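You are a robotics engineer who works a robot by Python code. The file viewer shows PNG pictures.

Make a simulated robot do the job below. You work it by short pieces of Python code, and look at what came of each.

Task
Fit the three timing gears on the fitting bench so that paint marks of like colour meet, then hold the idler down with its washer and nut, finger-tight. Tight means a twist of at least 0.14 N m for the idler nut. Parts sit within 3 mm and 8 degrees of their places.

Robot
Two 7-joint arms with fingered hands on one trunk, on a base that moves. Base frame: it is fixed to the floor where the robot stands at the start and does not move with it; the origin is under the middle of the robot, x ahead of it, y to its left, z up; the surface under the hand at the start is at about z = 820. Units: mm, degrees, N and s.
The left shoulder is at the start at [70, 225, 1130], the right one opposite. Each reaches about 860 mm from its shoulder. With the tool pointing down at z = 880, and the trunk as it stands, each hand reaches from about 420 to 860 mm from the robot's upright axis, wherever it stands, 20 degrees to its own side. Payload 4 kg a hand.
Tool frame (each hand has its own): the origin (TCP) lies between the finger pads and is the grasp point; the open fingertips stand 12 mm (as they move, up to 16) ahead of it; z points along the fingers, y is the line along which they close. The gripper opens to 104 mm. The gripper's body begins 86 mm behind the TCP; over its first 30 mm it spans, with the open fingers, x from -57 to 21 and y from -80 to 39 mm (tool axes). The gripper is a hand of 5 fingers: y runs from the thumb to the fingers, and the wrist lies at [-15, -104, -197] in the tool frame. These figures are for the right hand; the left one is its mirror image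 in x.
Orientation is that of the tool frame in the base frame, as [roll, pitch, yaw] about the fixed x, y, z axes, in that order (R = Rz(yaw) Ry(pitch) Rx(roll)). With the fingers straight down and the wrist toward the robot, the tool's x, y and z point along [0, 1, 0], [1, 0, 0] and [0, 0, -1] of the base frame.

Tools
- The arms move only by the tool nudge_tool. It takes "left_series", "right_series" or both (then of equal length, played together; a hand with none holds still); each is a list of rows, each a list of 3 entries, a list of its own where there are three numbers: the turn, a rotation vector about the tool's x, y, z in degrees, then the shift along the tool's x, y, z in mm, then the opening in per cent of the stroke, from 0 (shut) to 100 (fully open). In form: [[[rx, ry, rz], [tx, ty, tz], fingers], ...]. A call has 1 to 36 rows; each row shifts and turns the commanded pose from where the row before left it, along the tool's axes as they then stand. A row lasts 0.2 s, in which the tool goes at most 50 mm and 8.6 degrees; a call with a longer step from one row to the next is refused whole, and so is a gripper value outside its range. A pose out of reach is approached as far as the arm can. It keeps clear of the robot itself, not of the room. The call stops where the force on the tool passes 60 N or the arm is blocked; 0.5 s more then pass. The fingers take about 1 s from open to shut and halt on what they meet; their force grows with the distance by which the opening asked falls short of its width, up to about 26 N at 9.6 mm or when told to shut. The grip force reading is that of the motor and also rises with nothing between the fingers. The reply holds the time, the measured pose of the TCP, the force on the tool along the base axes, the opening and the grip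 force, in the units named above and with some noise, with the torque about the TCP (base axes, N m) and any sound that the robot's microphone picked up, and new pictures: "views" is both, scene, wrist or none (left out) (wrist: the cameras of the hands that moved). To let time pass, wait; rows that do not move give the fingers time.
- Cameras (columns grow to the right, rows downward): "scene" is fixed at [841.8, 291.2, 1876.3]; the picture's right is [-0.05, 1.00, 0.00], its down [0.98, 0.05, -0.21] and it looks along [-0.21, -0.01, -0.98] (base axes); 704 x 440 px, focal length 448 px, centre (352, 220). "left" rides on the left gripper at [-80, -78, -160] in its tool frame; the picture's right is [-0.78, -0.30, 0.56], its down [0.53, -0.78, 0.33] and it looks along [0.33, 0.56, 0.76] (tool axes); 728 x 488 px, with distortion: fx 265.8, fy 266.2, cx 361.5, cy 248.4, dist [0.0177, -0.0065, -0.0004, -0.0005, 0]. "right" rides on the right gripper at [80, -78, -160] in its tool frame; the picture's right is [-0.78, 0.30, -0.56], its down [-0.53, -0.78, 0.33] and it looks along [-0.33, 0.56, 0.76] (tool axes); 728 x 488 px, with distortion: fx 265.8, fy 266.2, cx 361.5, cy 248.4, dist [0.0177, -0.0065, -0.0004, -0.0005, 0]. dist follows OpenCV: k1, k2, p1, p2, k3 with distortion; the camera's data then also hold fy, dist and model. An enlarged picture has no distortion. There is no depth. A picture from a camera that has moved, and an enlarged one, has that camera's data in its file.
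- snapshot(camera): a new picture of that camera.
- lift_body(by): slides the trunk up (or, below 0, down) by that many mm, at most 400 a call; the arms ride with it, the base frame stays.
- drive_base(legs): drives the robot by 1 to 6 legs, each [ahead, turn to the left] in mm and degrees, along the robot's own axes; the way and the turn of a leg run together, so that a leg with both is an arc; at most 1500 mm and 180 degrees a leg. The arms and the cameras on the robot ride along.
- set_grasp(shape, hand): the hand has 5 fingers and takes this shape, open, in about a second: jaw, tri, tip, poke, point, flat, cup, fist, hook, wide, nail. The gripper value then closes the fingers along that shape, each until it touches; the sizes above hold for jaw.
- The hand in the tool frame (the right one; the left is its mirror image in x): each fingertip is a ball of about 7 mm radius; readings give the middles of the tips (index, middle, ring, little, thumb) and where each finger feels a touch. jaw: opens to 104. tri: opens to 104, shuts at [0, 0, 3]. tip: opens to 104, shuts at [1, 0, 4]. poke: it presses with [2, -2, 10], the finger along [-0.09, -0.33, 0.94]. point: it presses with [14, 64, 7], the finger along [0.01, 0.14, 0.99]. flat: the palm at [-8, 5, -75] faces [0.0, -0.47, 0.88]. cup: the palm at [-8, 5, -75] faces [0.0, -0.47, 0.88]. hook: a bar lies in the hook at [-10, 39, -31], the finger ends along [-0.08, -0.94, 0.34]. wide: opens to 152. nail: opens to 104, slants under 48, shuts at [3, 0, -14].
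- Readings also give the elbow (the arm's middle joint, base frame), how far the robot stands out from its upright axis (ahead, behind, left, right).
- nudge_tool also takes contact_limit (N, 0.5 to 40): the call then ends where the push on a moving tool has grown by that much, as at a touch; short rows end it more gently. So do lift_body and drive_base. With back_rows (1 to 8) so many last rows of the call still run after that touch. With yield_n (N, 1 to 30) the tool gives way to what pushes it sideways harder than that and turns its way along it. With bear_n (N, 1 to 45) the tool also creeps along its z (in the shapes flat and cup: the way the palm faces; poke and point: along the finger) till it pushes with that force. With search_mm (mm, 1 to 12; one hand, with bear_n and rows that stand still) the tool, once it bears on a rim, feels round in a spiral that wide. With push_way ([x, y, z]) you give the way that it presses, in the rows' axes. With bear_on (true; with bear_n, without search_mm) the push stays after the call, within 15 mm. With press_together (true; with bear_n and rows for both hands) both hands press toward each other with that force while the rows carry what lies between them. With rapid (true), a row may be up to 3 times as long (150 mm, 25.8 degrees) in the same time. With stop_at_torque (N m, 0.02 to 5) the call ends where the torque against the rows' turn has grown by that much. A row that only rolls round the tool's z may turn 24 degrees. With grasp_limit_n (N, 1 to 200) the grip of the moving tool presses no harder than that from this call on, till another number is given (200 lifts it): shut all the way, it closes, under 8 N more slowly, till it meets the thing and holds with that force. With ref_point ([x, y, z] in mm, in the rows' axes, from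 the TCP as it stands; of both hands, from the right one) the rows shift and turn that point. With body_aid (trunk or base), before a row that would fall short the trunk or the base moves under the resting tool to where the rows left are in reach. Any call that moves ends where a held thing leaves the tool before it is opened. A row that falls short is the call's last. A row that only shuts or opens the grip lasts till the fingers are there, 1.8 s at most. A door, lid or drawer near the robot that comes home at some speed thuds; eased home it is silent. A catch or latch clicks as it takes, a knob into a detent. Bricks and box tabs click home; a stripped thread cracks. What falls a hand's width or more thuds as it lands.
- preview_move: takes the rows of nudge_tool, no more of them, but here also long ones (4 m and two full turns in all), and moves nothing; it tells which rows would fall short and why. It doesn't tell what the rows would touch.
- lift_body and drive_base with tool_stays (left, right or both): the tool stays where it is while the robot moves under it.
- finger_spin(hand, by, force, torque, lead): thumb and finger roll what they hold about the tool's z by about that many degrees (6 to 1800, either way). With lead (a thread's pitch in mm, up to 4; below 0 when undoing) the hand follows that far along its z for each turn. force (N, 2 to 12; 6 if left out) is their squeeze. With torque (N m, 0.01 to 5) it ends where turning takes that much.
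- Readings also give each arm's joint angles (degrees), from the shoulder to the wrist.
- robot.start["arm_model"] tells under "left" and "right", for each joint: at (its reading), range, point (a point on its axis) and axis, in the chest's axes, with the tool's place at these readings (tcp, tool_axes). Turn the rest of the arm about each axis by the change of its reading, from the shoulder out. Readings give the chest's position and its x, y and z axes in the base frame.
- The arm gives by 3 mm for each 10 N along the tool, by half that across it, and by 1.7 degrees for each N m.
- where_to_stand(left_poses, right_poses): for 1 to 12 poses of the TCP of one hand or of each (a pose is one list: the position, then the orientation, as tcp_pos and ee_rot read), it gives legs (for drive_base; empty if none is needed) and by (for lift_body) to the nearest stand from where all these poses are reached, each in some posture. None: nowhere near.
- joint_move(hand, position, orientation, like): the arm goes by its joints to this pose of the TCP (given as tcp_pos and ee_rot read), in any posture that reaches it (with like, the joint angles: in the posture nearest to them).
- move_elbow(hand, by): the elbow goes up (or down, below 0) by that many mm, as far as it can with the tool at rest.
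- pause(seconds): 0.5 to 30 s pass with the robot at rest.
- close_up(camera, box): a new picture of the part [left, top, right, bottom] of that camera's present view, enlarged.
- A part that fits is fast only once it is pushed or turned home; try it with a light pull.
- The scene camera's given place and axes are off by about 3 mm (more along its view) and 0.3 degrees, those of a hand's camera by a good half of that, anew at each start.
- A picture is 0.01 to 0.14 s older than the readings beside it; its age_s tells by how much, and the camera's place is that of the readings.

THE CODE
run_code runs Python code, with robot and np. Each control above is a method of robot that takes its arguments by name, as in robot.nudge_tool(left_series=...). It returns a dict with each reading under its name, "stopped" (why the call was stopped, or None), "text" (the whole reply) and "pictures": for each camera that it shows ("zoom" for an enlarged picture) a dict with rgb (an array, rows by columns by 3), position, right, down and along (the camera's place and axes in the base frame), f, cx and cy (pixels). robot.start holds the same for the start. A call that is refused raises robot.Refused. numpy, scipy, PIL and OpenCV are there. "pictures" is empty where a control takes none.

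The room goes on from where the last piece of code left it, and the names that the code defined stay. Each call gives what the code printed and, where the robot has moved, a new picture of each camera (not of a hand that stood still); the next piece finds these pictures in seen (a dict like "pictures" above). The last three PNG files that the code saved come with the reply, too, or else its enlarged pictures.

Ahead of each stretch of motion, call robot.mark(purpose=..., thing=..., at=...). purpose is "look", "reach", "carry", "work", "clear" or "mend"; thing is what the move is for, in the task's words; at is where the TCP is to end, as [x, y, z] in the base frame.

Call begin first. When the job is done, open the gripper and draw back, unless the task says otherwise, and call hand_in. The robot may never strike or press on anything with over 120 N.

Request:
begin()

```text
The code runs in /workdir/runs/start0.
clock: 0.0
left_tcp_pos: [472.5, 424.1, 1073.1]
left_ee_rot: [180.0, 0.0, 90.1]
left_contact_force: [-0.2, -0.3, 0.4]
left_ft_torque: [0.01, -0.01, 0.0]
left_width: 103.8
left_gripper_force: 0.1
left_shape: jaw
left_fingertips: [[-6.1, 58.3, 2.9], [11.3, 58.9, 4.4], [28.0, 60.1, 1.0], [42.9, 57.2, -19.4], [0.5, -58.7, 1.6]]
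left_joint angles: [41.9, 66.4, 0.0, 111.7, 69.6, -103.0, 20.4]
left_elbow: [174.0, 528.3, 1045.3]
right_tcp_pos: [623.9, -53.8, 1139.6]
right_ee_rot: [180.0, -0.1, 90.0]
right_contact_force: [0.0, 0.6, -1.0]
right_ft_torque: [-0.01, 0.02, 0.02]
right_width: 103.6
right_gripper_force: 0.1
right_shape: jaw
right_fingertips: [[6.7, 57.4, 3.3], [-11.2, 58.4, 3.3], [-27.7, 59.0, 0.1], [-43.1, 56.9, -18.4], [0.0, -58.6, 1.9]]
right_joint angles: [102.7, 19.0, -71.3, 79.5, -114.5, 95.3, -124.4]
right_elbow: [378.4, -313.5, 1207.0]
trunk travel left (down, up): [-625.0, 315.0]
robot x, y, heading: [2.4, 0.9, -0.2]
stands out: [699.0, 270.0, 603.0, 390.0]
chest position: [0.3, -0.6, 1128.5]
chest axes: [[1.0, 0.0, -0.0002], [0.0, 1.0, -0.0002], [0.0002, 0.0002, 1.0]]
at 0 s; pictures: scene, right, left
```

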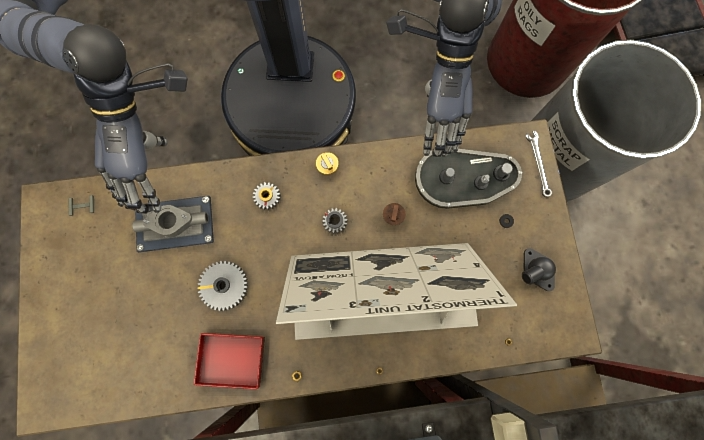

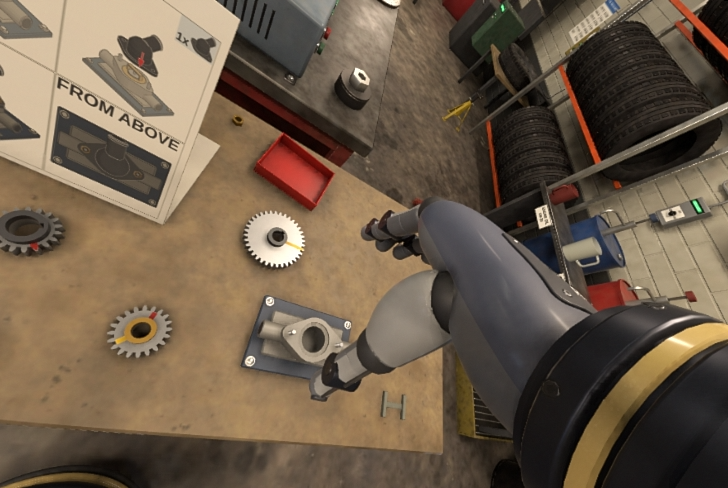

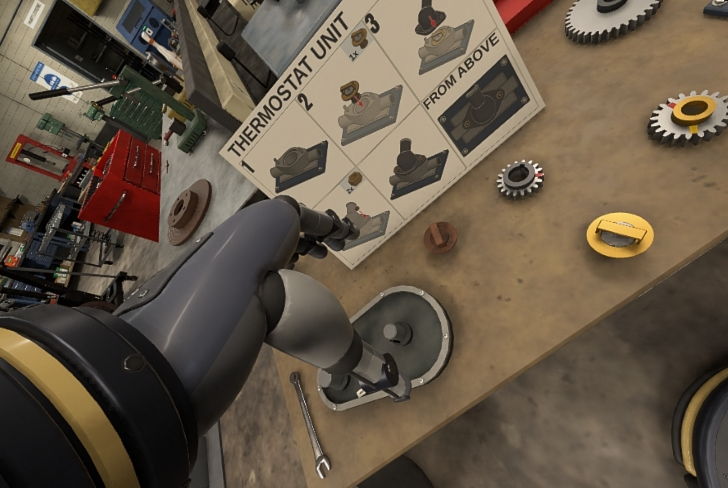

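```python
import numpy as np, cv2
from PIL import Image
print(robot.start.keys())
print({k:(v if k!='rgb' else v.shape) for k,v in robot.start['pictures']['scene'].items()})
print(robot.start['arm_model'])
def zoom(cam,box,name):
    r=robot.close_up(camera=cam,box=box)
    p=r['pictures']['zoom']
    Image.fromarray(p['rgb']).save(name)
    return p
z1=zoom('scene',[405,125,555,235],'a.png')
z2=zoom('scene',[230,140,420,250],'b.png')
z3=zoom('scene',[180,240,290,330],'c.png')
print({k:(v if k!='rgb' else v.shape) for k,v in z1.items()})
```

```text
dict_keys(['stopped', 'text', 'clock', 'left_tcp_pos', 'left_ee_rot', 'left_contact_force', 'left_ft_torque', 'left_width', 'left_gripper_force', 'left_shape', 'left_fingertips', 'left_joint angles', 'left_elbow', 'right_tcp_pos', 'right_ee_rot', 'right_contact_force', 'right_ft_torque', 'right_width', 'right_gripper_force', 'right_shape', 'right_fingertips', 'right_joint angles', 'right_elbow', 'trunk travel left (down, up)', 'robot x, y, heading', 'stands out', 'chest position', 'chest axes', 'pictures', 'arm_model'])
{'position': array([ 841.8,  291.2, 1876.3]), 'right': array([-0.0549,  0.9985,  0.    ]), 'down': array([ 0.977 ,  0.0537, -0.2064]), 'along': array([-0.2061, -0.0113, -0.9785]), 'f': 447.7, 'cx': 352.0, 'cy': 220.0, 'age_s': 0.054, 'rgb': (440, 704, 3)}
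{'left': {'at': [41.89, 66.43, -0.04, 111.69, 69.64, -103.05, 20.37], 'range': [[-66.0, 170.0], [-23.0, 147.0], [-147.0, 147.0], [2.0, 144.0], [-164.0, 164.0], [-115.0, 115.0], [-172.0, 172.0]], 'point': [[69.8, 154.8, 0.1], [69.8, 224.8, 0.1], [96.2, 315.6, -29.3], [172.8, 527.3, -84.7], [242.1, 510.7, -12.9], [367.2, 439.2, 141.0], [400.3, 439.2, 97.1]], 'axis': [[0.0, -1.0, -0.0002], [0.7443, -0.0001, 0.6678], [-0.267, -0.9166, 0.2975], [0.6116, -0.3998, -0.6828], [-0.5934, 0.3391, -0.73], [-0.2779, -0.9375, -0.2096], [-0.602, -0.0001, 0.7985]], 'slides': [False, False, False, False, False, False, False], 'tcp': [471.7, 424.2, -56.2], 'tool_axes': [[-0.0001, 1.0, 0.0001], [1.0, 0.0001, 0.0002], [0.0002, 0.0001, -1.0]]}, 'right': {'at': [102.68, 18.97, -71.26, 79.53, -114.51, 95.3, -124.39], 'range': [[-66.0, 170.0], [-23.0, 147.0], [-147.0, 147.0], [2.0, 144.0], [-164.0, 164.0], [-115.0, 115.0], [-172.0, 172.0]], 'point': [[69.8, -155.2, 0.1], [69.8, -225.2, 0.0], [161.1, -257.4, 20.6], [378.8, -314.5, 76.2], [435.2, -242.7, 119.8], [518.2, -69.5, 206.8], [551.3, -69.5, 162.9]], 'axis': [[0.0, -1.0, -0.0002], [0.2197, 0.0002, -0.9756], [0.9226, -0.3251, 0.2077], [-0.3099, -0.3039, 0.9009], [0.3935, 0.8216, 0.4125], [-0.659, 0.565, -0.4966], [0.6019, 0.0002, -0.7985]], 'slides': [False, False, False, False, False, False, False], 'tcp': [622.6, -54.5, 9.6], 'tool_axes': [[0.0, 1.0, 0.0003], [1.0, 0.0, 0.0002], [0.0002, 0.0003, -1.0]]}}
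{'position': array([ 841.8,  291.2, 1876.3]), 'right': array([-0.0549,  0.9985,  0.    ]), 'down': array([ 0.977 ,  0.0537, -0.2064]), 'along': array([-0.2061, -0.0113, -0.9785]), 'f': 1790.9, 'cx': -160.0, 'cy': 380.0, 'age_s': 0.054, 'rgb': (440, 704, 3)}
at 0 s; pictures: a.png, b.png, c.png
```

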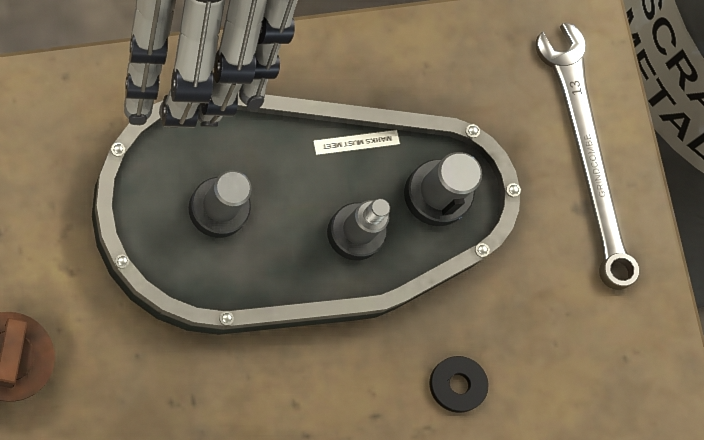

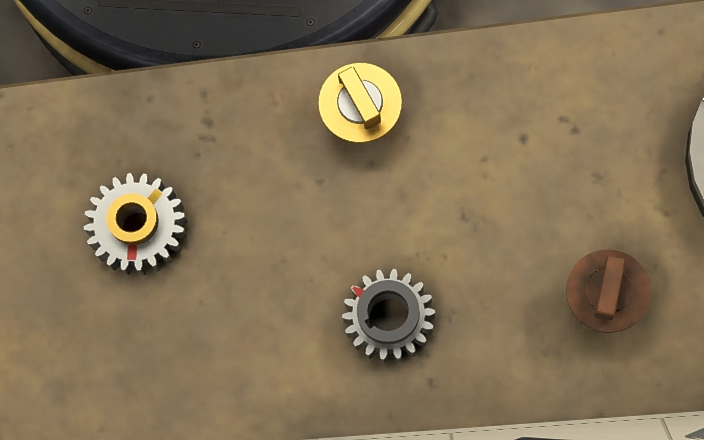

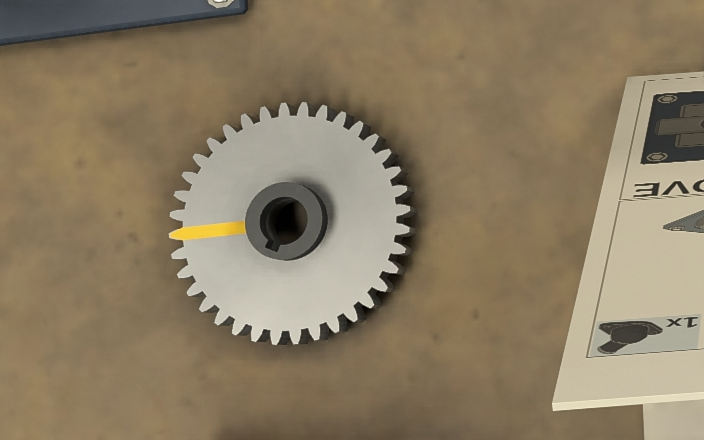

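```python
za=zoom('scene',[435,150,525,206],'a.png')
zb=zoom('scene',[280,320,530,400],'b.png')
zc=zoom('left',[300,270,470,430],'c.png')
```

```text
at 0 s; pictures: a.png, b.png, c.png
```

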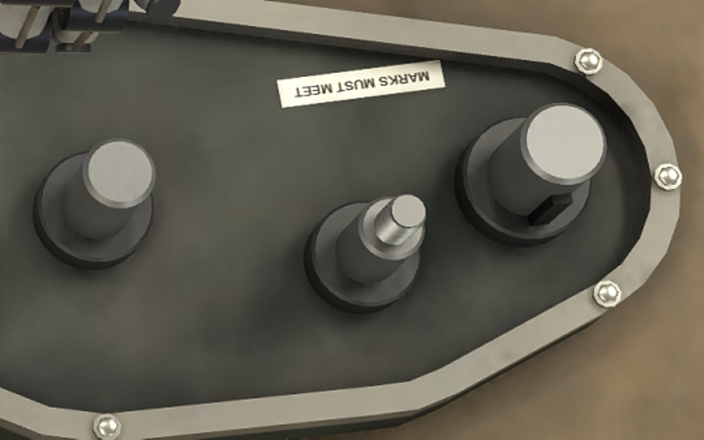

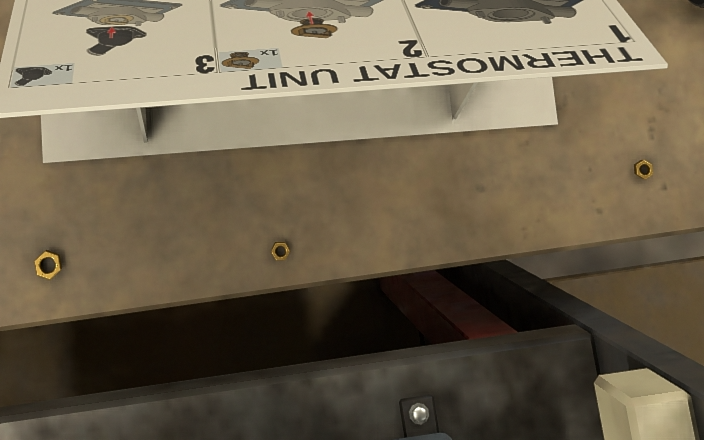

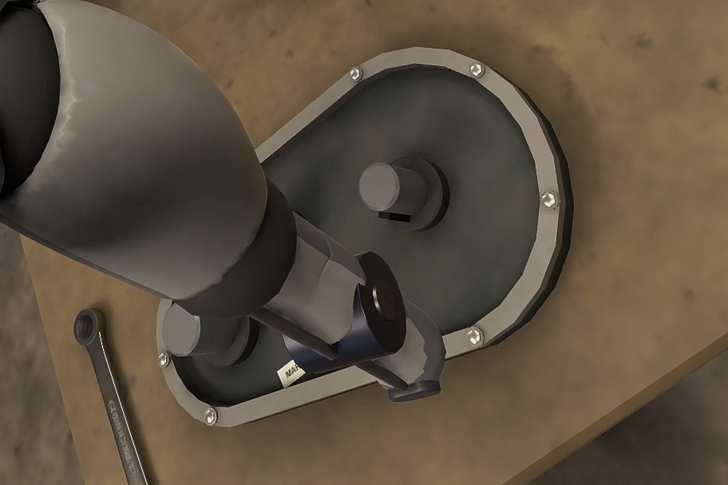

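```python
zn1=zoom('scene',[277,364,317,389],'a.png')
zn2=zoom('scene',[359,358,399,383],'b.png')
zn3=zoom('scene',[488,329,528,354],'c.png')
print(zn1['f'],zn1['rgb'].shape)
```

```text
7163.8 (440, 704, 3)
at 0 s; pictures: a.png, b.png, c.png
```

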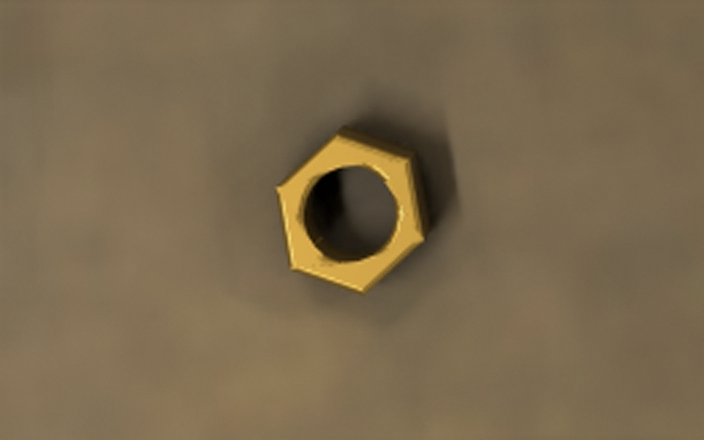

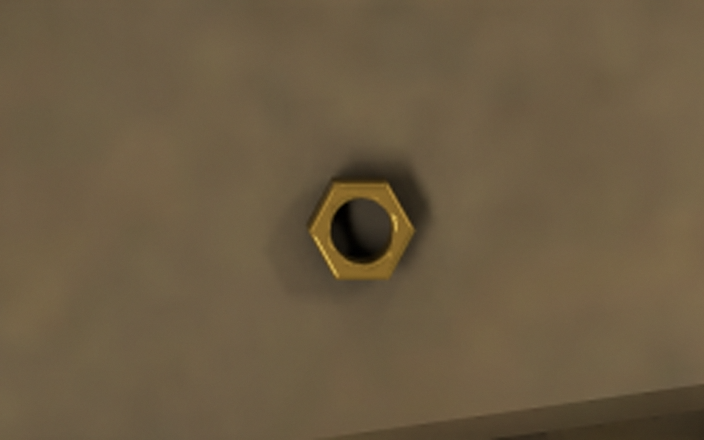

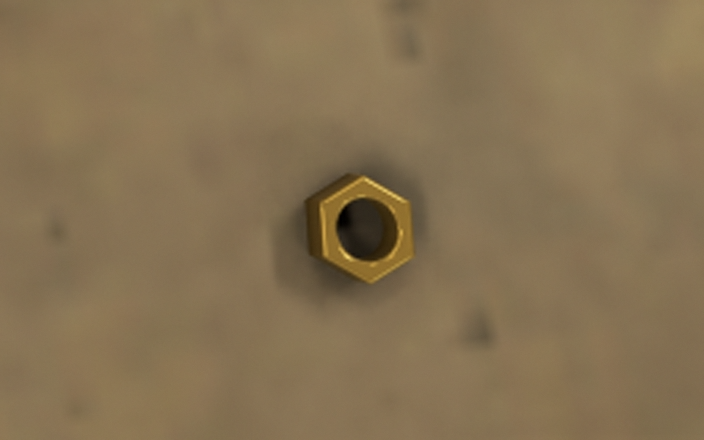

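```python
from scipy.spatial.transform import Rotation as Rot
np.set_printoptions(precision=2,suppress=True,linewidth=150)
S0=robot.start['pictures']['scene']; L0=robot.start['pictures']['left']; R0=robot.start['pictures']['right']
print({k:(v if k!='rgb' else v.shape) for k,v in L0.items()})
def Kof(p): return np.array([[p['f'],0,p['cx']],[0,p.get('fy',p['f']),p['cy']],[0,0,1.]])
def axes(p):
    M=np.array([p['right'],p['down'],p['along']],float)
    u,s,vt=np.linalg.svd(M); return u@vt
def ray(p,u,v):
    if 'dist' in p and p['dist'] is not None:
        x,y=cv2.undistortPoints(np.array([[[u,v]]],float),Kof(p),np.array(p['dist'],float))[0,0]
    else: x,y=(u-p['cx'])/p['f'],(v-p['cy'])/p.get('fy',p['f'])
    d=axes(p).T@np.array([x,y,1.]); return np.array(p['position'],float),d/np.linalg.norm(d)
def onz(p,u,v,z):
    o,d=ray(p,u,v); return o+d*(z-o[2])/d[2]
def proj(p,X):
    X=np.atleast_2d(X).astype(float); c=(X-p['position'])@axes(p).T
    if 'dist' in p and p['dist'] is not None:
        return cv2.projectPoints(c,np.zeros(3),np.zeros(3),Kof(p),np.array(p['dist'],float))[0][:,0]
    return np.c_[c[:,0]/c[:,2]*p['f']+p['cx'],c[:,1]/c[:,2]*p.get('fy',p['f'])+p['cy']]
def tri(*obs):
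    A=np.zeros((3,3));b=np.zeros(3);rs=[]
    for p,u,v in obs:
        o,d=ray(p,u,v);M=np.eye(3)-np.outer(d,d);A+=M;b+=M@o;rs.append((o,M))
    X=np.linalg.solve(A,b); return X,[round(float(np.linalg.norm(M@(X-o))),2) for o,M in rs]
for n,(u,v) in dict(idler=(266,194),crank=(335,220),cam=(222,286),washer=(507,221),nut=(297,376),camsh=(446,176),stud=(482,183),cranksh=(503,172),e1=(22,185),e2=(545,120),e3=(600,353),e4=(17,433),card1=(293,243),card2=(470,243),foot1=(295,339),foot2=(478,325),tray1=(200,333),tray2=(265,337),tray3=(260,388),tray4=(195,386)).items():
    print(n,onz(S0,u,v,820))
print('card top R',tri((S0,276,322),(R0,240,19)))
print('card top L',tri((S0,517,306),(L0,220,153)))
print('card bot R',tri((S0,293,243),(R0,163,222),(L0,545,108)))
print('camshaft top',tri((za,119,172),(zc,379,186)))
print('crankshaft top',tri((za,563,143),(zc,181,329)))
zr1=zoom('right',[235,200,315,280],'a.png')
zr2=zoom('right',[95,290,185,370],'b.png')
zl1=zoom('left',[485,150,555,205],'c.png')
```

```text
{'position': array([ 393.3,  343.2, 1234.5]), 'right': array([-0.3 , -0.78, -0.56]), 'down': array([-0.78,  0.54, -0.33]), 'along': array([ 0.56,  0.33, -0.76]), 'f': 265.8, 'cx': 361.5, 'cy': 248.4, 'fy': 266.2, 'dist': array([ 0.02, -0.01, -0.  , -0.  ,  0.  ]), 'model': 'radial', 'age_s': 0.024, 'rgb': (488, 728, 3)}
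idler [566.07  65.8  820.  ]
crank [621.57 238.05 820.  ]
cam [793.51 -15.91 820.  ]
washer [601.27 652.14 820.  ]
nut [983.68 175.29 820.  ]
camsh [496.05 504.02 820.  ]
stud [509.14 592.44 820.  ]
cranksh [478.02 644.32 820.  ]
e1 [ 576.16 -533.68  820.  ]
e2 [334.27 752.45 820.  ]
e3 [896.4  857.81 820.  ]
e4 [1135.93 -427.83  820.  ]
card1 [683.03 141.53 820.  ]
card2 [659.85 563.12 820.  ]
foot1 [903.73 164.28 820.  ]
foot2 [849.62 581.59 820.  ]
tray1 [902.42 -53.97 820.  ]
tray2 [903.08  95.46 820.  ]
tray3 [1013.67   94.78  820.  ]
tray4 [1017.43  -50.77  820.  ]
card top R (array([ 860.98,  162.94, 1088.85]), [1.33, 1.33])
card top L (array([ 811.55,  576.44, 1087.14]), [0.78, 0.78])
card bot R (array([696.99, 147.26, 852.36]), [9.04, 11.39, 7.13])
camshaft top (array([503.58, 503.37, 877.02]), [1.22, 1.22])
crankshaft top (array([486.7 , 635.98, 878.03]), [1.98, 1.98])
at 0 s; pictures: a.png, b.png, c.png
```

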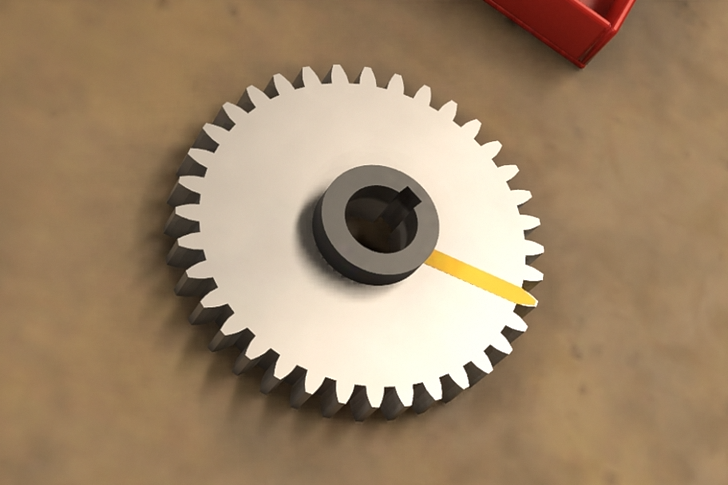

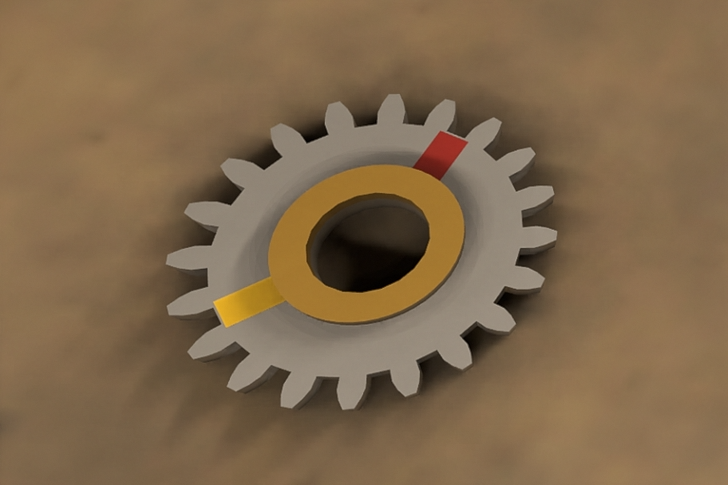

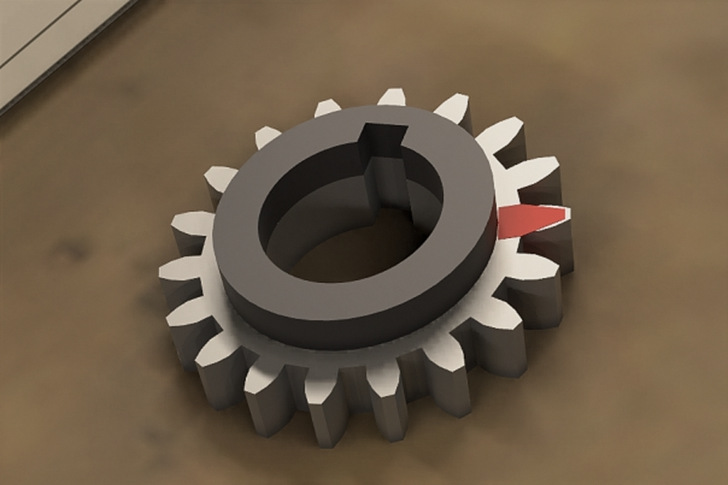

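```python
def zoom_at(cam,P,X,half,name=None):
    u,v=proj(P,X)[0]; h,w=P['rgb'].shape[:2]
    hw=half*w/h
    box=[u-hw,v-half,u+hw,v+half]
    box=[float(max(0,box[0])),float(max(0,box[1])),float(min(w,box[2])),float(min(h,box[3]))]
    r=robot.close_up(camera=cam,box=[int(round(b)) for b in box]); p=r['pictures']['zoom']
    if name: Image.fromarray(p['rgb']).save(name)
    return p
Z={}
Z['s_idler']=zoom_at('scene',S0,[566,66,820],20,'a.png')
Z['s_crank']=zoom_at('scene',S0,[621.5,238,820],20,'b.png')
Z['s_cam']=zoom_at('scene',S0,[793.5,-16,820],30,'c.png')
Z['r_cam']=zr1;Z['r_idler']=zr2;Z['l_crank']=zl1
```

```text
at 0 s; pictures: a.png, b.png, c.png
```

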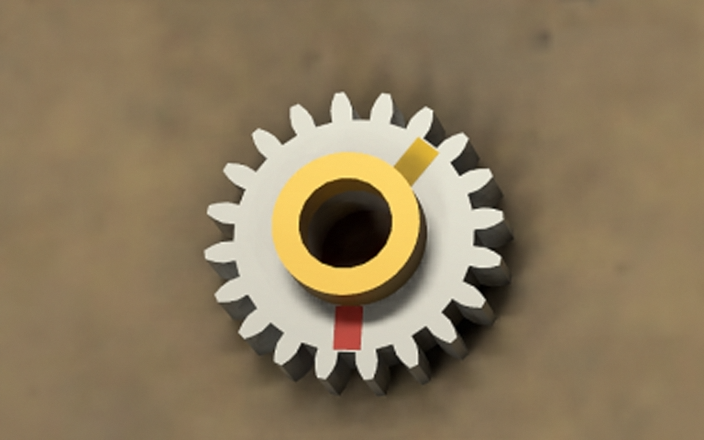

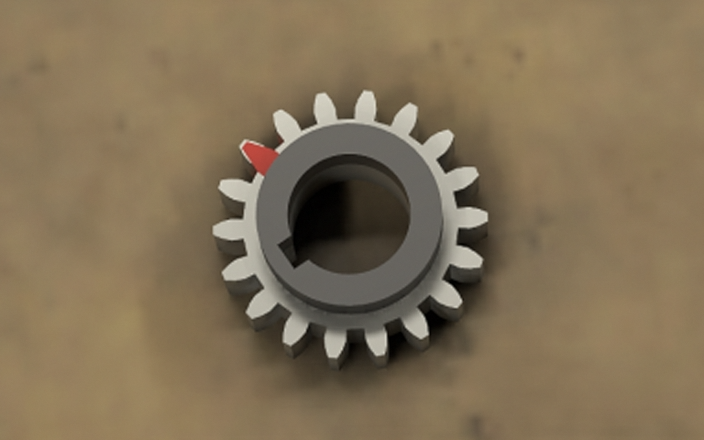

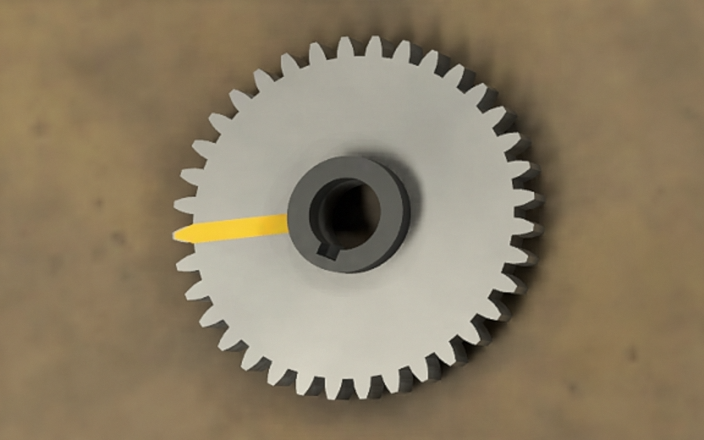

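```python
Z['l_idler']=zoom_at('left',L0,[566,66,835],34,'a.png')
Z['r_crank']=zoom_at('right',R0,[621.5,238,835],30,'b.png')
Z['l_camsh']=zoom_at('left',L0,[503,503,860],24,'c.png')
```

```text
at 0 s; pictures: a.png, b.png, c.png
```

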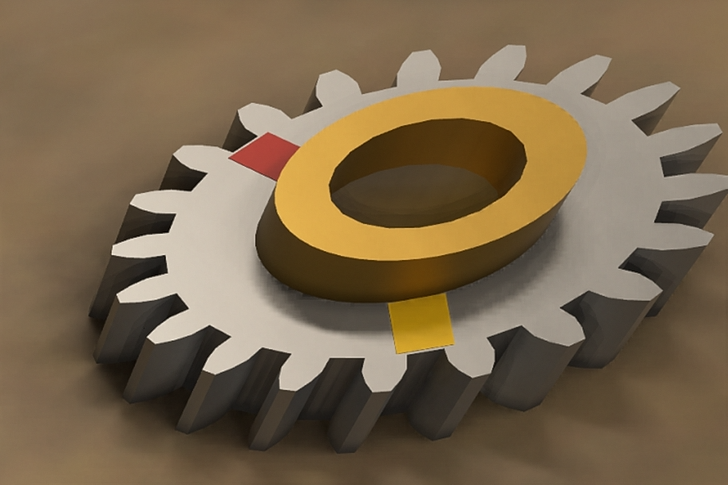

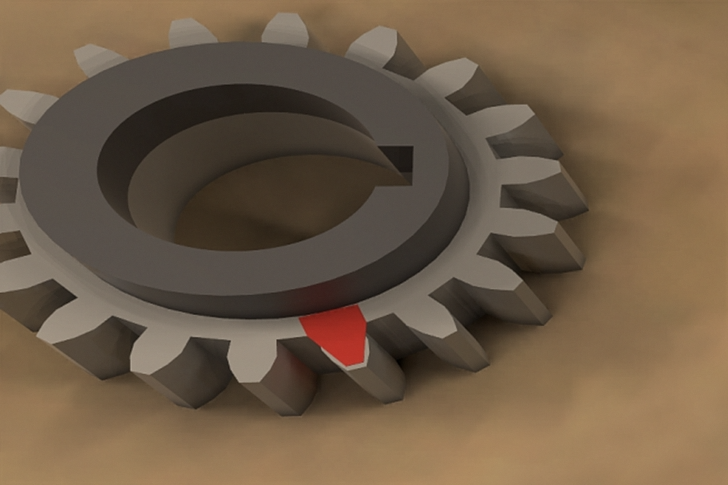

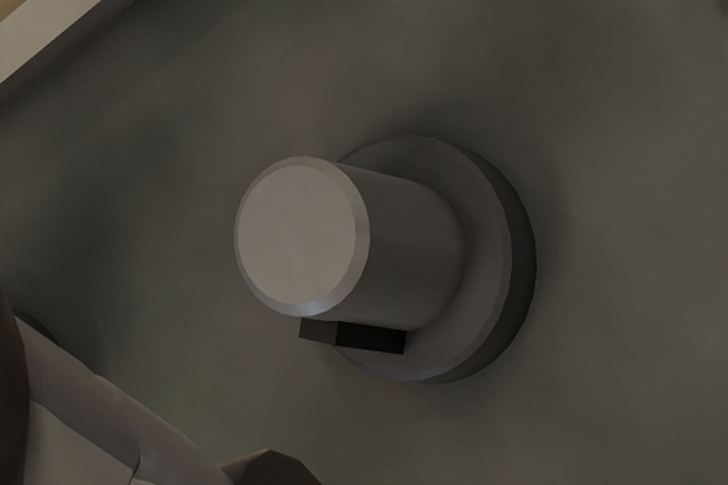

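```python
F={
'cr_key1':[('s_crank',277,243),('l_crank',408,125),('r_crank',413,186)],
'cr_key2':[('s_crank',294,269),('l_crank',366,123),('r_crank',414,146)],
'cr_tip':[('s_crank',242,143),('l_crank',571,213),('r_crank',359,366)],
'cr_tipbot':[('l_crank',573,268),('r_crank',394,402)],
'id_r1':[('s_idler',333,349),('r_idler',441,130),('l_idler',268,132)],
'id_r2':[('s_idler',360,350),('r_idler',467,142),('l_idler',229,158)],
'id_y1':[('s_idler',418,137),('r_idler',226,327),('l_idler',454,344)],
'id_y2':[('s_idler',439,154),('r_idler',214,302),('l_idler',396,353)],
'id_hub':[('s_idler',346,223),('r_idler',368,243),('l_idler',428,173)],
'cam_tip':[('s_cam',173,236),('r_cam',537,302)],
'cam_k1':[('s_cam',317,254),('r_cam',421,199)],
'cam_k2':[('s_cam',333,261),('r_cam',408,186)],
'cam_hub':[('s_cam',345,213),('r_cam',381,219)],
}
for k,v in F.items(): print(k,tri(*[(Z[a],u,w) for a,u,w in v]))
Z['s_cranksh']=zoom_at('scene',S0,[487,636,860],16,'a.png')
Z['s_stud']=zoom_at('scene',S0,[515,587,860],16,'b.png')
Z['s_camsh']=zoom_at('scene',S0,[503,503,860],16,'c.png')
```

```text
cr_key1 (array([632.  , 225.41, 852.39]), [2.51, 1.3, 2.47])
cr_key2 (array([637.17, 229.37, 851.96]), [2.66, 1.49, 2.65])
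cr_tip (array([608.28, 215.8 , 842.38]), [2.66, 1.76, 2.61])
cr_tipbot (array([605.88, 216.71, 829.51]), [1.01, 1.01])
id_r1 (array([597.8 ,  73.71, 846.44]), [5.41, 5.43, 3.28])
id_r2 (array([598.55,  73.84, 838.5 ]), [1.32, 1.14, 0.9])
id_y1 (array([549.84,  84.95, 842.67]), [3.18, 2.98, 2.0])
id_y2 (array([553.26,  89.7 , 842.46]), [3.2, 2.96, 1.94])
id_hub (array([572.45,  72.96, 852.32]), [3.14, 3.01, 2.06])
cam_tip (array([801.66, -63.33, 837.37]), [2.86, 2.86])
cam_k1 (array([804.87, -14.41, 848.35]), [2.89, 2.89])
cam_k2 (array([806.64,  -9.21, 847.91]), [3.03, 3.03])
cam_hub (array([791.81,  -7.41, 847.88]), [2.84, 2.84])
at 0 s; pictures: a.png, b.png, c.png
```

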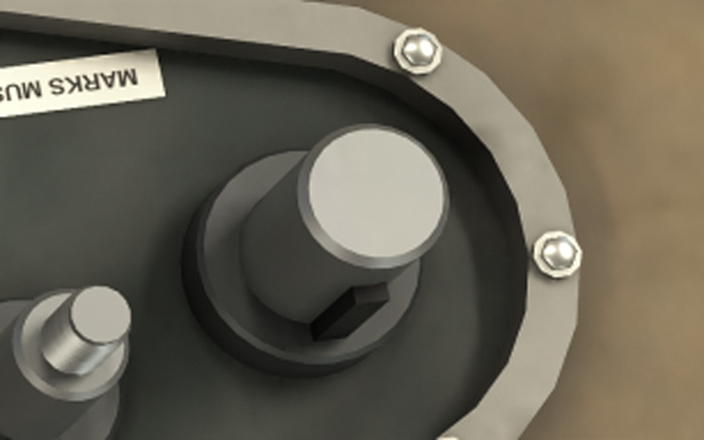

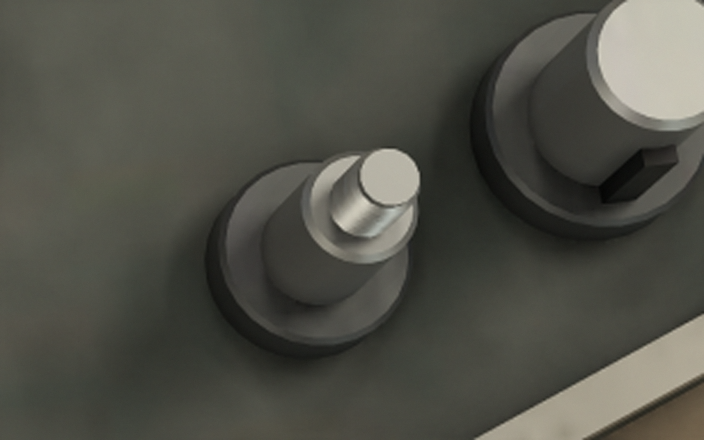

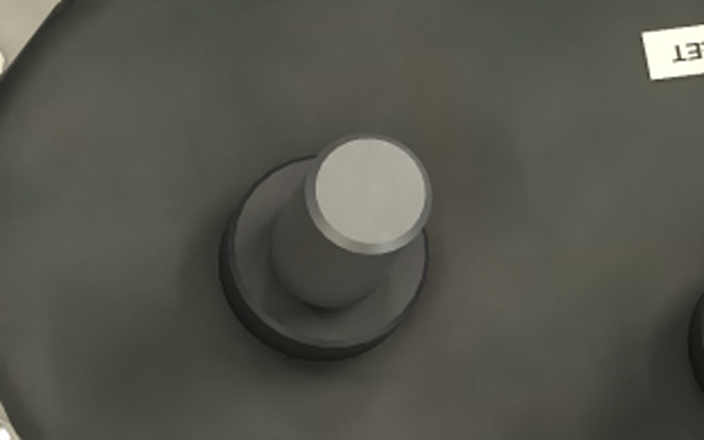

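```python
Z['s_case']=z1; Z['l_case']=zc; Z['s_case2']=za
Z['s_th']=zoom('scene',[125,185,235,260],'a.png')
Z['r_th']=zoom('right',[225,285,375,385],'b.png')
Z['l_case2']=zoom('left',[310,360,400,420],'c.png')
```

```text
at 0 s; pictures: a.png, b.png, c.png
```

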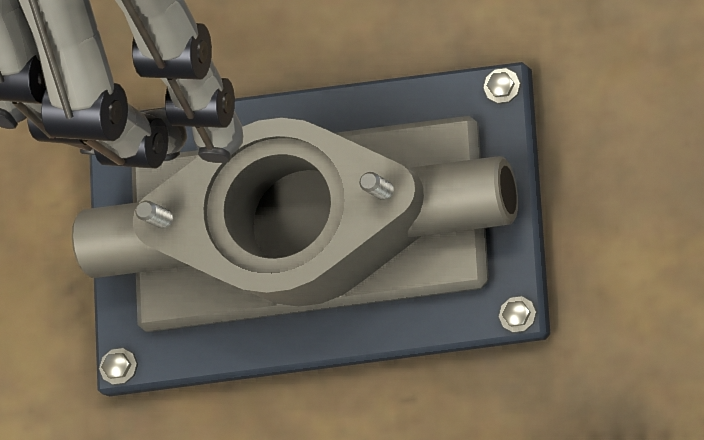

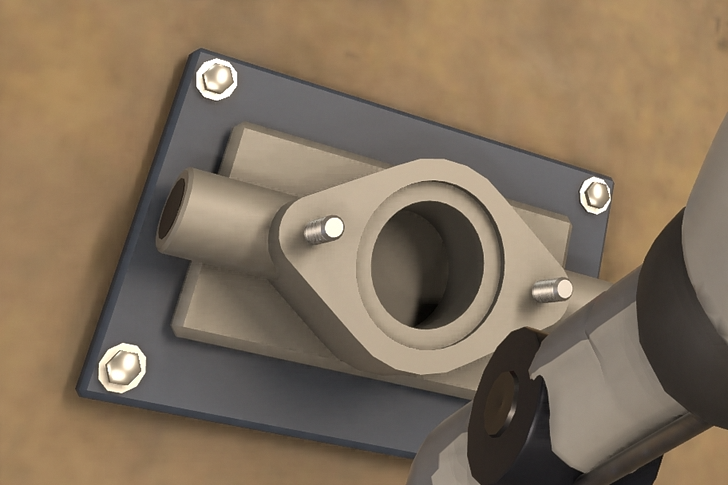

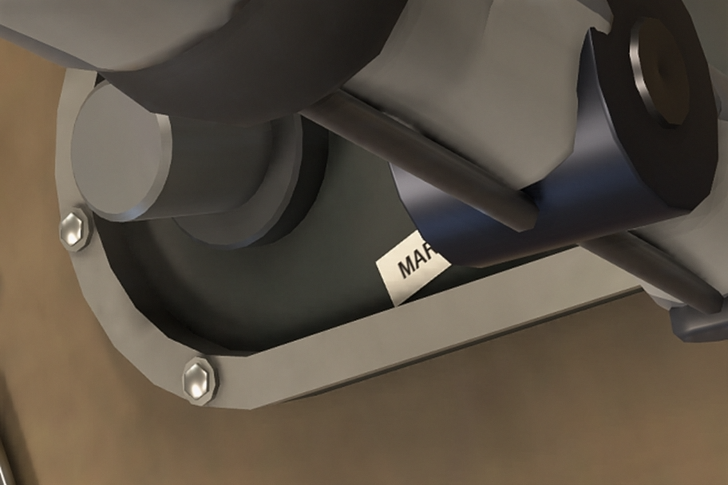

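```python
from scipy.optimize import least_squares
F['id_r1']=[('s_idler',333,349),('r_idler',467,142),('l_idler',268,132)]
F['id_r2']=[('s_idler',360,350),('r_idler',441,130),('l_idler',229,158)]
F['cam_k1']=[('s_cam',317,254),('r_cam',421,199)]
Z['S0']=S0;Z['L0']=L0;Z['R0']=R0
F.update({
'scA':[('s_case',118,150),('l_case',549,200)],
'scB':[('s_case',121,261),('l_case',478,69)],
'scC':[('s_case',226,318),('l_case',356,73)],
'scE':[('s_cranksh',557,255),('l_case2',76,229)],
'scF':[('s_cranksh',418,51),('l_case2',201,381)],
'lab1':[('s_cranksh',157,49),('l_case2',395,306)],
'lab2':[('s_cranksh',165,96),('l_case2',376,262)],
'camsh':[('s_camsh',370,189),('l_camsh',296,235)],
'cranksh':[('s_cranksh',376,194),('l_case2',116,145)],
'th1':[('s_th',501,85),('r_th',122,368)],
'th2':[('s_th',517,314),('r_th',216,79)],
'th3':[('s_th',118,366),('r_th',595,195)],
'th4':[('s_th',368,181),('r_th',334,227)],
'th5':[('s_th',144,210),('r_th',564,289)],
})
def camof(k): return {'s':'scene','l':'left','r':'right'}[k[0].lower()]
CAL={'scene':np.zeros(6),'left':np.zeros(6),'right':np.zeros(6)}
SIG={'scene':np.array([3,3,5,.3,.3,.3]),'left':np.array([1.7,1.7,2.5,.2,.2,.2]),'right':np.array([1.7,1.7,2.5,.2,.2,.2])}
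def fix(p,c):
    A=axes(p); q=dict(p)
    q['position']=np.array(p['position'],float)+A.T@c[:3]
    B=(A.T@Rot.from_rotvec(np.radians(c[3:])).as_matrix()).T
    q['right'],q['down'],q['along']=B
    return q
def C(k): return fix(Z[k],CAL[camof(k)])
def BA(F,extra=None,verbose=True,pxs=1.5):
    names=list(F)
    X0=np.array([tri(*[(C(a),u,w) for a,u,w in F[k]])[0] for k in names])
    cams=['scene','left','right']
    def res(x):
        cal={c:x[6*i:6*i+6] for i,c in enumerate(cams)}; X=x[18:].reshape(-1,3); r=[]
        cache={}
        for k,P in zip(names,X):
            for a,u,w in F[k]:
                if a not in cache: cache[a]=fix(Z[a],cal[camof(a)])
                r+=list((proj(cache[a],P)[0]-[u,w])/pxs)
        for c in cams: r+=list(cal[c]/SIG[c])
        if extra: r+=list(extra(dict(zip(names,X)),cal))
        return np.array(r)
    s=least_squares(res,np.r_[np.concatenate([CAL[c] for c in cams]),X0.ravel()],loss='soft_l1',f_scale=2)
    for i,c in enumerate(cams): CAL[c]=s.x[6*i:6*i+6]
    X=dict(zip(names,s.x[18:].reshape(-1,3)))
    if verbose:
        print(CAL)
        for k in names: print(k,X[k],[np.round(proj(C(a),X[k])[0]-[u,w],1).tolist() for a,u,w in F[k]])
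    return X
def extra(X,cal):
    zs=[X[k][2] for k in ['scA','scB','scC','scE','scF']]
    return [(z-np.mean(zs))/0.5 for z in zs]+[(X['cr_tip'][2]-X[k][2])/0.4 for k in ['cam_tip','id_r1','id_y1']]
X=BA(F)
X=BA(F,extra)
```

```text
{'scene': array([ 0.1 , -0.65,  2.27,  0.15,  0.16,  0.07]), 'left': array([-0.3 ,  0.24,  2.13, -0.04, -0.08,  0.08]), 'right': array([ 0.97,  0.21, -1.04,  0.04,  0.08, -0.14])}
cr_key1 [630.67 227.01 852.14] [[-0.2, 0.9], [0.9, 0.3], [-0.4, -0.5]]
cr_key2 [635.73 230.98 851.93] [[0.0, -0.6], [-0.4, -0.0], [0.2, 0.1]]
cr_tip [606.95 217.39 842.14] [[-0.5, 0.2], [-1.1, -0.5], [-0.2, 1.2]]
cr_tipbot [606.79 217.64 825.89] [[0.1, 0.1], [0.0, -0.2]]
id_r1 [596.93  72.55 842.03] [[0.3, -0.1], [0.2, -0.2], [0.1, 0.0]]
id_r2 [596.87  78.23 841.71] [[-0.1, 0.4], [-0.3, 0.7], [-0.2, -0.3]]
id_y1 [548.61  86.53 841.79] [[0.4, 0.3], [0.0, -0.1], [0.3, -0.0]]
id_y2 [552.02  91.32 841.7 ] [[-0.0, -0.4], [0.1, -1.1], [0.4, 0.4]]
id_hub [571.18  74.52 851.67] [[-0.7, -0.6], [0.0, -0.1], [-0.4, 0.1]]
cam_tip [798.12 -60.83 843.01] [[-0.1, 0.0], [-0.1, -0.0]]
cam_k1 [801.61 -12.56 852.83] [[0.1, -0.0], [0.1, 0.0]]
cam_k2 [803.4   -7.42 852.27] [[0.5, -0.1], [0.5, 0.1]]
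cam_hub [788.69  -5.65 852.16] [[-0.2, 0.0], [-0.2, -0.0]]
scA [471.2  442.09 848.4 ] [[0.3, -0.0], [0.2, -0.1]]
scB [540.78 444.98 849.2 ] [[-0.1, 0.0], [-0.0, 0.0]]
scC [572.55 507.37 849.91] [[-0.2, 0.0], [-0.1, 0.1]]
scE [483.87 679.41 848.81] [[0.3, -0.2], [0.3, -0.3]]
scF [447.66 655.88 848.74] [[-0.3, 0.3], [-0.3, 0.3]]
lab1 [446.68 612.55 840.61] [[-0.5, 0.3], [-0.4, 0.4]]
lab2 [455.22 614.04 840.5 ] [[0.4, -0.3], [0.3, -0.3]]
camsh [502.42 504.19 882.71] [[0.4, -0.1], [0.2, -0.2]]
cranksh [486.51 636.27 882.61] [[0.0, -0.0], [0.0, -0.0]]
th1 [588.34 -69.94 838.36] [[0.2, -0.1], [0.1, 0.0]]
th2 [681.9  -52.21 837.97] [[0.3, -0.1], [0.2, 0.0]]
th3 [ 711.33 -207.89  838.29] [[0.2, 0.0], [0.2, 0.1]]
th4 [642.11 -97.18 892.92] [[-0.1, 0.0], [-0.1, -0.0]]
th5 [ 657.85 -181.09  892.31] [[0.2, 0.0], [0.2, 0.1]]
{'scene': array([ 0.07, -0.44,  2.46,  0.18,  0.17,  0.06]), 'left': array([-0.36,  0.23,  1.93, -0.07, -0.07,  0.08]), 'right': array([ 0.93,  0.27, -0.99,  0.  ,  0.05, -0.14])}
cr_key1 [630.34 227.02 852.18] [[-0.3, 1.0], [0.9, 0.3], [-0.4, -0.5]]
cr_key2 [635.4  230.99 851.97] [[-0.1, -0.4], [-0.4, -0.0], [0.2, 0.1]]
cr_tip [606.62 217.41 842.17] [[-0.5, 0.3], [-1.1, -0.3], [-0.2, 1.3]]
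cr_tipbot [606.45 217.66 825.96] [[0.1, 0.1], [0.0, -0.1]]
id_r1 [596.6   72.61 842.16] [[0.3, -0.2], [0.3, -0.3], [0.1, 0.1]]
id_r2 [596.54  78.29 841.83] [[-0.1, 0.3], [-0.3, 0.6], [-0.2, -0.2]]
id_y1 [548.28  86.62 842.05] [[0.5, 0.1], [-0.1, -0.2], [0.3, -0.3]]
id_y2 [551.69  91.37 841.85] [[-0.0, -0.5], [0.2, -1.1], [0.4, 0.4]]
id_hub [570.85  74.58 851.81] [[-0.7, -0.8], [0.1, -0.2], [-0.4, 0.2]]
cam_tip [797.88 -60.92 842.22] [[-0.1, 0.4], [-0.3, 0.4]]
cam_k1 [801.27 -12.52 852.54] [[0.0, -0.0], [0.0, 0.0]]
cam_k2 [803.06  -7.38 851.99] [[0.5, -0.1], [0.5, 0.1]]
cam_hub [788.35  -5.61 851.88] [[-0.2, 0.0], [-0.2, -0.0]]
scA [470.82 441.95 849.08] [[0.2, -0.3], [0.1, -0.3]]
scB [540.42 445.01 849.13] [[-0.0, 0.2], [0.0, 0.1]]
scC [572.23 507.58 849.19] [[-0.1, 0.6], [0.3, 0.5]]
scE [483.46 679.3  849.09] [[0.2, -0.3], [0.2, -0.3]]
scF [447.27 655.75 849.07] [[-0.4, 0.2], [-0.4, 0.3]]
lab1 [446.28 612.46 840.87] [[-0.5, 0.3], [-0.4, 0.4]]
lab2 [454.82 613.95 840.76] [[0.4, -0.3], [0.3, -0.3]]
camsh [502.06 504.14 882.91] [[0.4, -0.1], [0.3, -0.2]]
cranksh [486.12 636.18 882.84] [[0.0, -0.0], [0.0, -0.0]]
th1 [587.98 -69.89 838.21] [[0.3, -0.1], [0.2, 0.0]]
th2 [681.55 -52.17 837.75] [[0.3, -0.1], [0.3, 0.0]]
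th3 [ 711.   -207.94  837.85] [[0.2, 0.0], [0.2, 0.1]]
th4 [641.8  -97.17 892.68] [[-0.1, 0.0], [-0.1, -0.0]]
th5 [ 657.54 -181.13  891.95] [[0.2, 0.0], [0.2, 0.1]]
at 0 s; pictures: none, as the robot has not moved
```

```python
def circ(c,r,n=72,a0=0,a1=360):
    t=np.radians(np.linspace(a0,a1,n)); return np.c_[c[0]+r*np.cos(t),c[1]+r*np.sin(t),np.full(n,c[2])]
def draw(p,curves,name,scale=1.5,gain=1.0,pts=[]):
    im=np.clip(p['rgb'].astype(float)*gain,0,255).astype(np.uint8)
    im=cv2.resize(im,None,fx=scale,fy=scale,interpolation=cv2.INTER_CUBIC)
    cols=[(0,255,0),(255,0,255),(0,255,255),(255,255,0),(255,80,0),(80,160,255)]
    for i,cv in enumerate(curves):
        uv=proj(p,cv)*scale-0.5
        cv2.polylines(im,[np.round(uv*16).astype(np.int32)],False,cols[i%6],1,cv2.LINE_AA,4)
    for P in pts:
        u,v=proj(p,P)[0]*scale; cv2.drawMarker(im,(int(u),int(v)),(0,255,0),cv2.MARKER_CROSS,9,1)
    Image.fromarray(im).save(name)
def fitcirc_pts(p,uv,z):
    P=np.array([onz(p,u,v,z) for u,v in uv]); A=np.c_[2*P[:,:2],np.ones(len(P))]; s=np.linalg.lstsq(A,(P[:,:2]**2).sum(1),rcond=None)[0]
    return s[:2],np.sqrt(s[2]+s[0]**2+s[1]**2)
def zfor(p,u,v,xy,r):
    # heights at which the ray is r from the vertical axis at xy
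    zs=np.arange(815,915,0.05); o,d=ray(p,u,v); P=o+d*((zs-o[2])/d[2])[:,None]
    e=np.linalg.norm(P[:,:2]-xy,axis=1)-r; i=np.where(e[:-1]*e[1:]<0)[0]; return zs[i]
pl=C('l_camsh')
print('cam top',fitcirc_pts(pl,[(238,235),(297,165),(355,235),(296,304)],882.9))
for z in [844,846,848,850]:
    print(z,'collar',fitcirc_pts(pl,[(412,134),(511,262),(410,380),(350,366),(342,160),(485,180),(480,345)],z), fitcirc_pts(C('s_camsh'),[(229,250),(329,348),(428,252),(310,157),(255,186),(260,322),(400,322)],z))
print('key',[onz(pl,u,v,871) for u,v in [(299,337),(334,345),(302,318),(338,322)]])
print('keybot',[onz(pl,u,v,847) for u,v in [(403,354),(406,331)]])
for z in [866,868,870,872,874]:
    print(z,[onz(pl,u,v,z)[:2]-X['camsh'][:2] for u,v in [(299,337),(334,345)]],[onz(C('s_cranksh'),u,v,z)[:2]-X['cranksh'][:2] for u,v in [(389,300),(358,305)]])
cs=X['camsh'];ck=X['cranksh']
draw(pl,[circ(cs,8.5),circ(cs-[0,0,1.5],10),circ([*cs[:2],847],10),circ([*cs[:2],847],17),circ([*cs[:2],840.5],17)],'a.png',gain=2)
draw(C('s_cranksh'),[circ(ck,11),circ(ck-[0,0,1.5],12.5),circ([*ck[:2],847],12.5),circ([*ck[:2],847],19.5),circ([*ck[:2],840.5],19.5)],'b.png',gain=1.5)
```

```text
cam top (array([502.21, 504.17]), np.float64(9.371264121107616))
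844 collar (array([503.59, 506.62]), np.float64(17.961497161041425)) (array([501.01, 505.09]), np.float64(17.74949574868494))
846 collar (array([503.03, 505.78]), np.float64(17.869186725313916)) (array([501.67, 504.68]), np.float64(17.71503028664629))
848 collar (array([502.46, 504.95]), np.float64(17.776876289605998)) (array([502.33, 504.26]), np.float64(17.68056482460974))
850 collar (array([501.9 , 504.11]), np.float64(17.684565853870243)) (array([502.99, 503.85]), np.float64(17.64609936259757))
key [array([492.62, 514.83, 871.  ]), array([489.4 , 510.09, 871.  ]), array([494.8 , 513.34, 871.  ]), array([491.98, 508.23, 871.  ])]
keybot [array([489.96, 510.96, 847.  ]), array([492.73, 509.15, 847.  ])]
866 [array([-8.08, 13.04]), array([-11.35,   8.23])] [array([12.94,  7.71]), array([14.12,  2.39])]
868 [array([-8.62, 12.1 ]), array([-11.87,   7.32])] [array([13.62,  7.01]), array([14.8,  1.7])]
870 [array([-9.16, 11.16]), array([-12.4,   6.4])] [array([14.3 ,  6.31]), array([15.47,  1.01])]
872 [array([-9.71, 10.22]), array([-12.92,   5.49])] [array([14.97,  5.61]), array([16.15,  0.32])]
874 [array([-10.25,   9.28]), array([-13.45,   4.57])] [array([15.65,  4.91]), array([16.83, -0.37])]
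at 0 s; pictures: a.png, b.png
```

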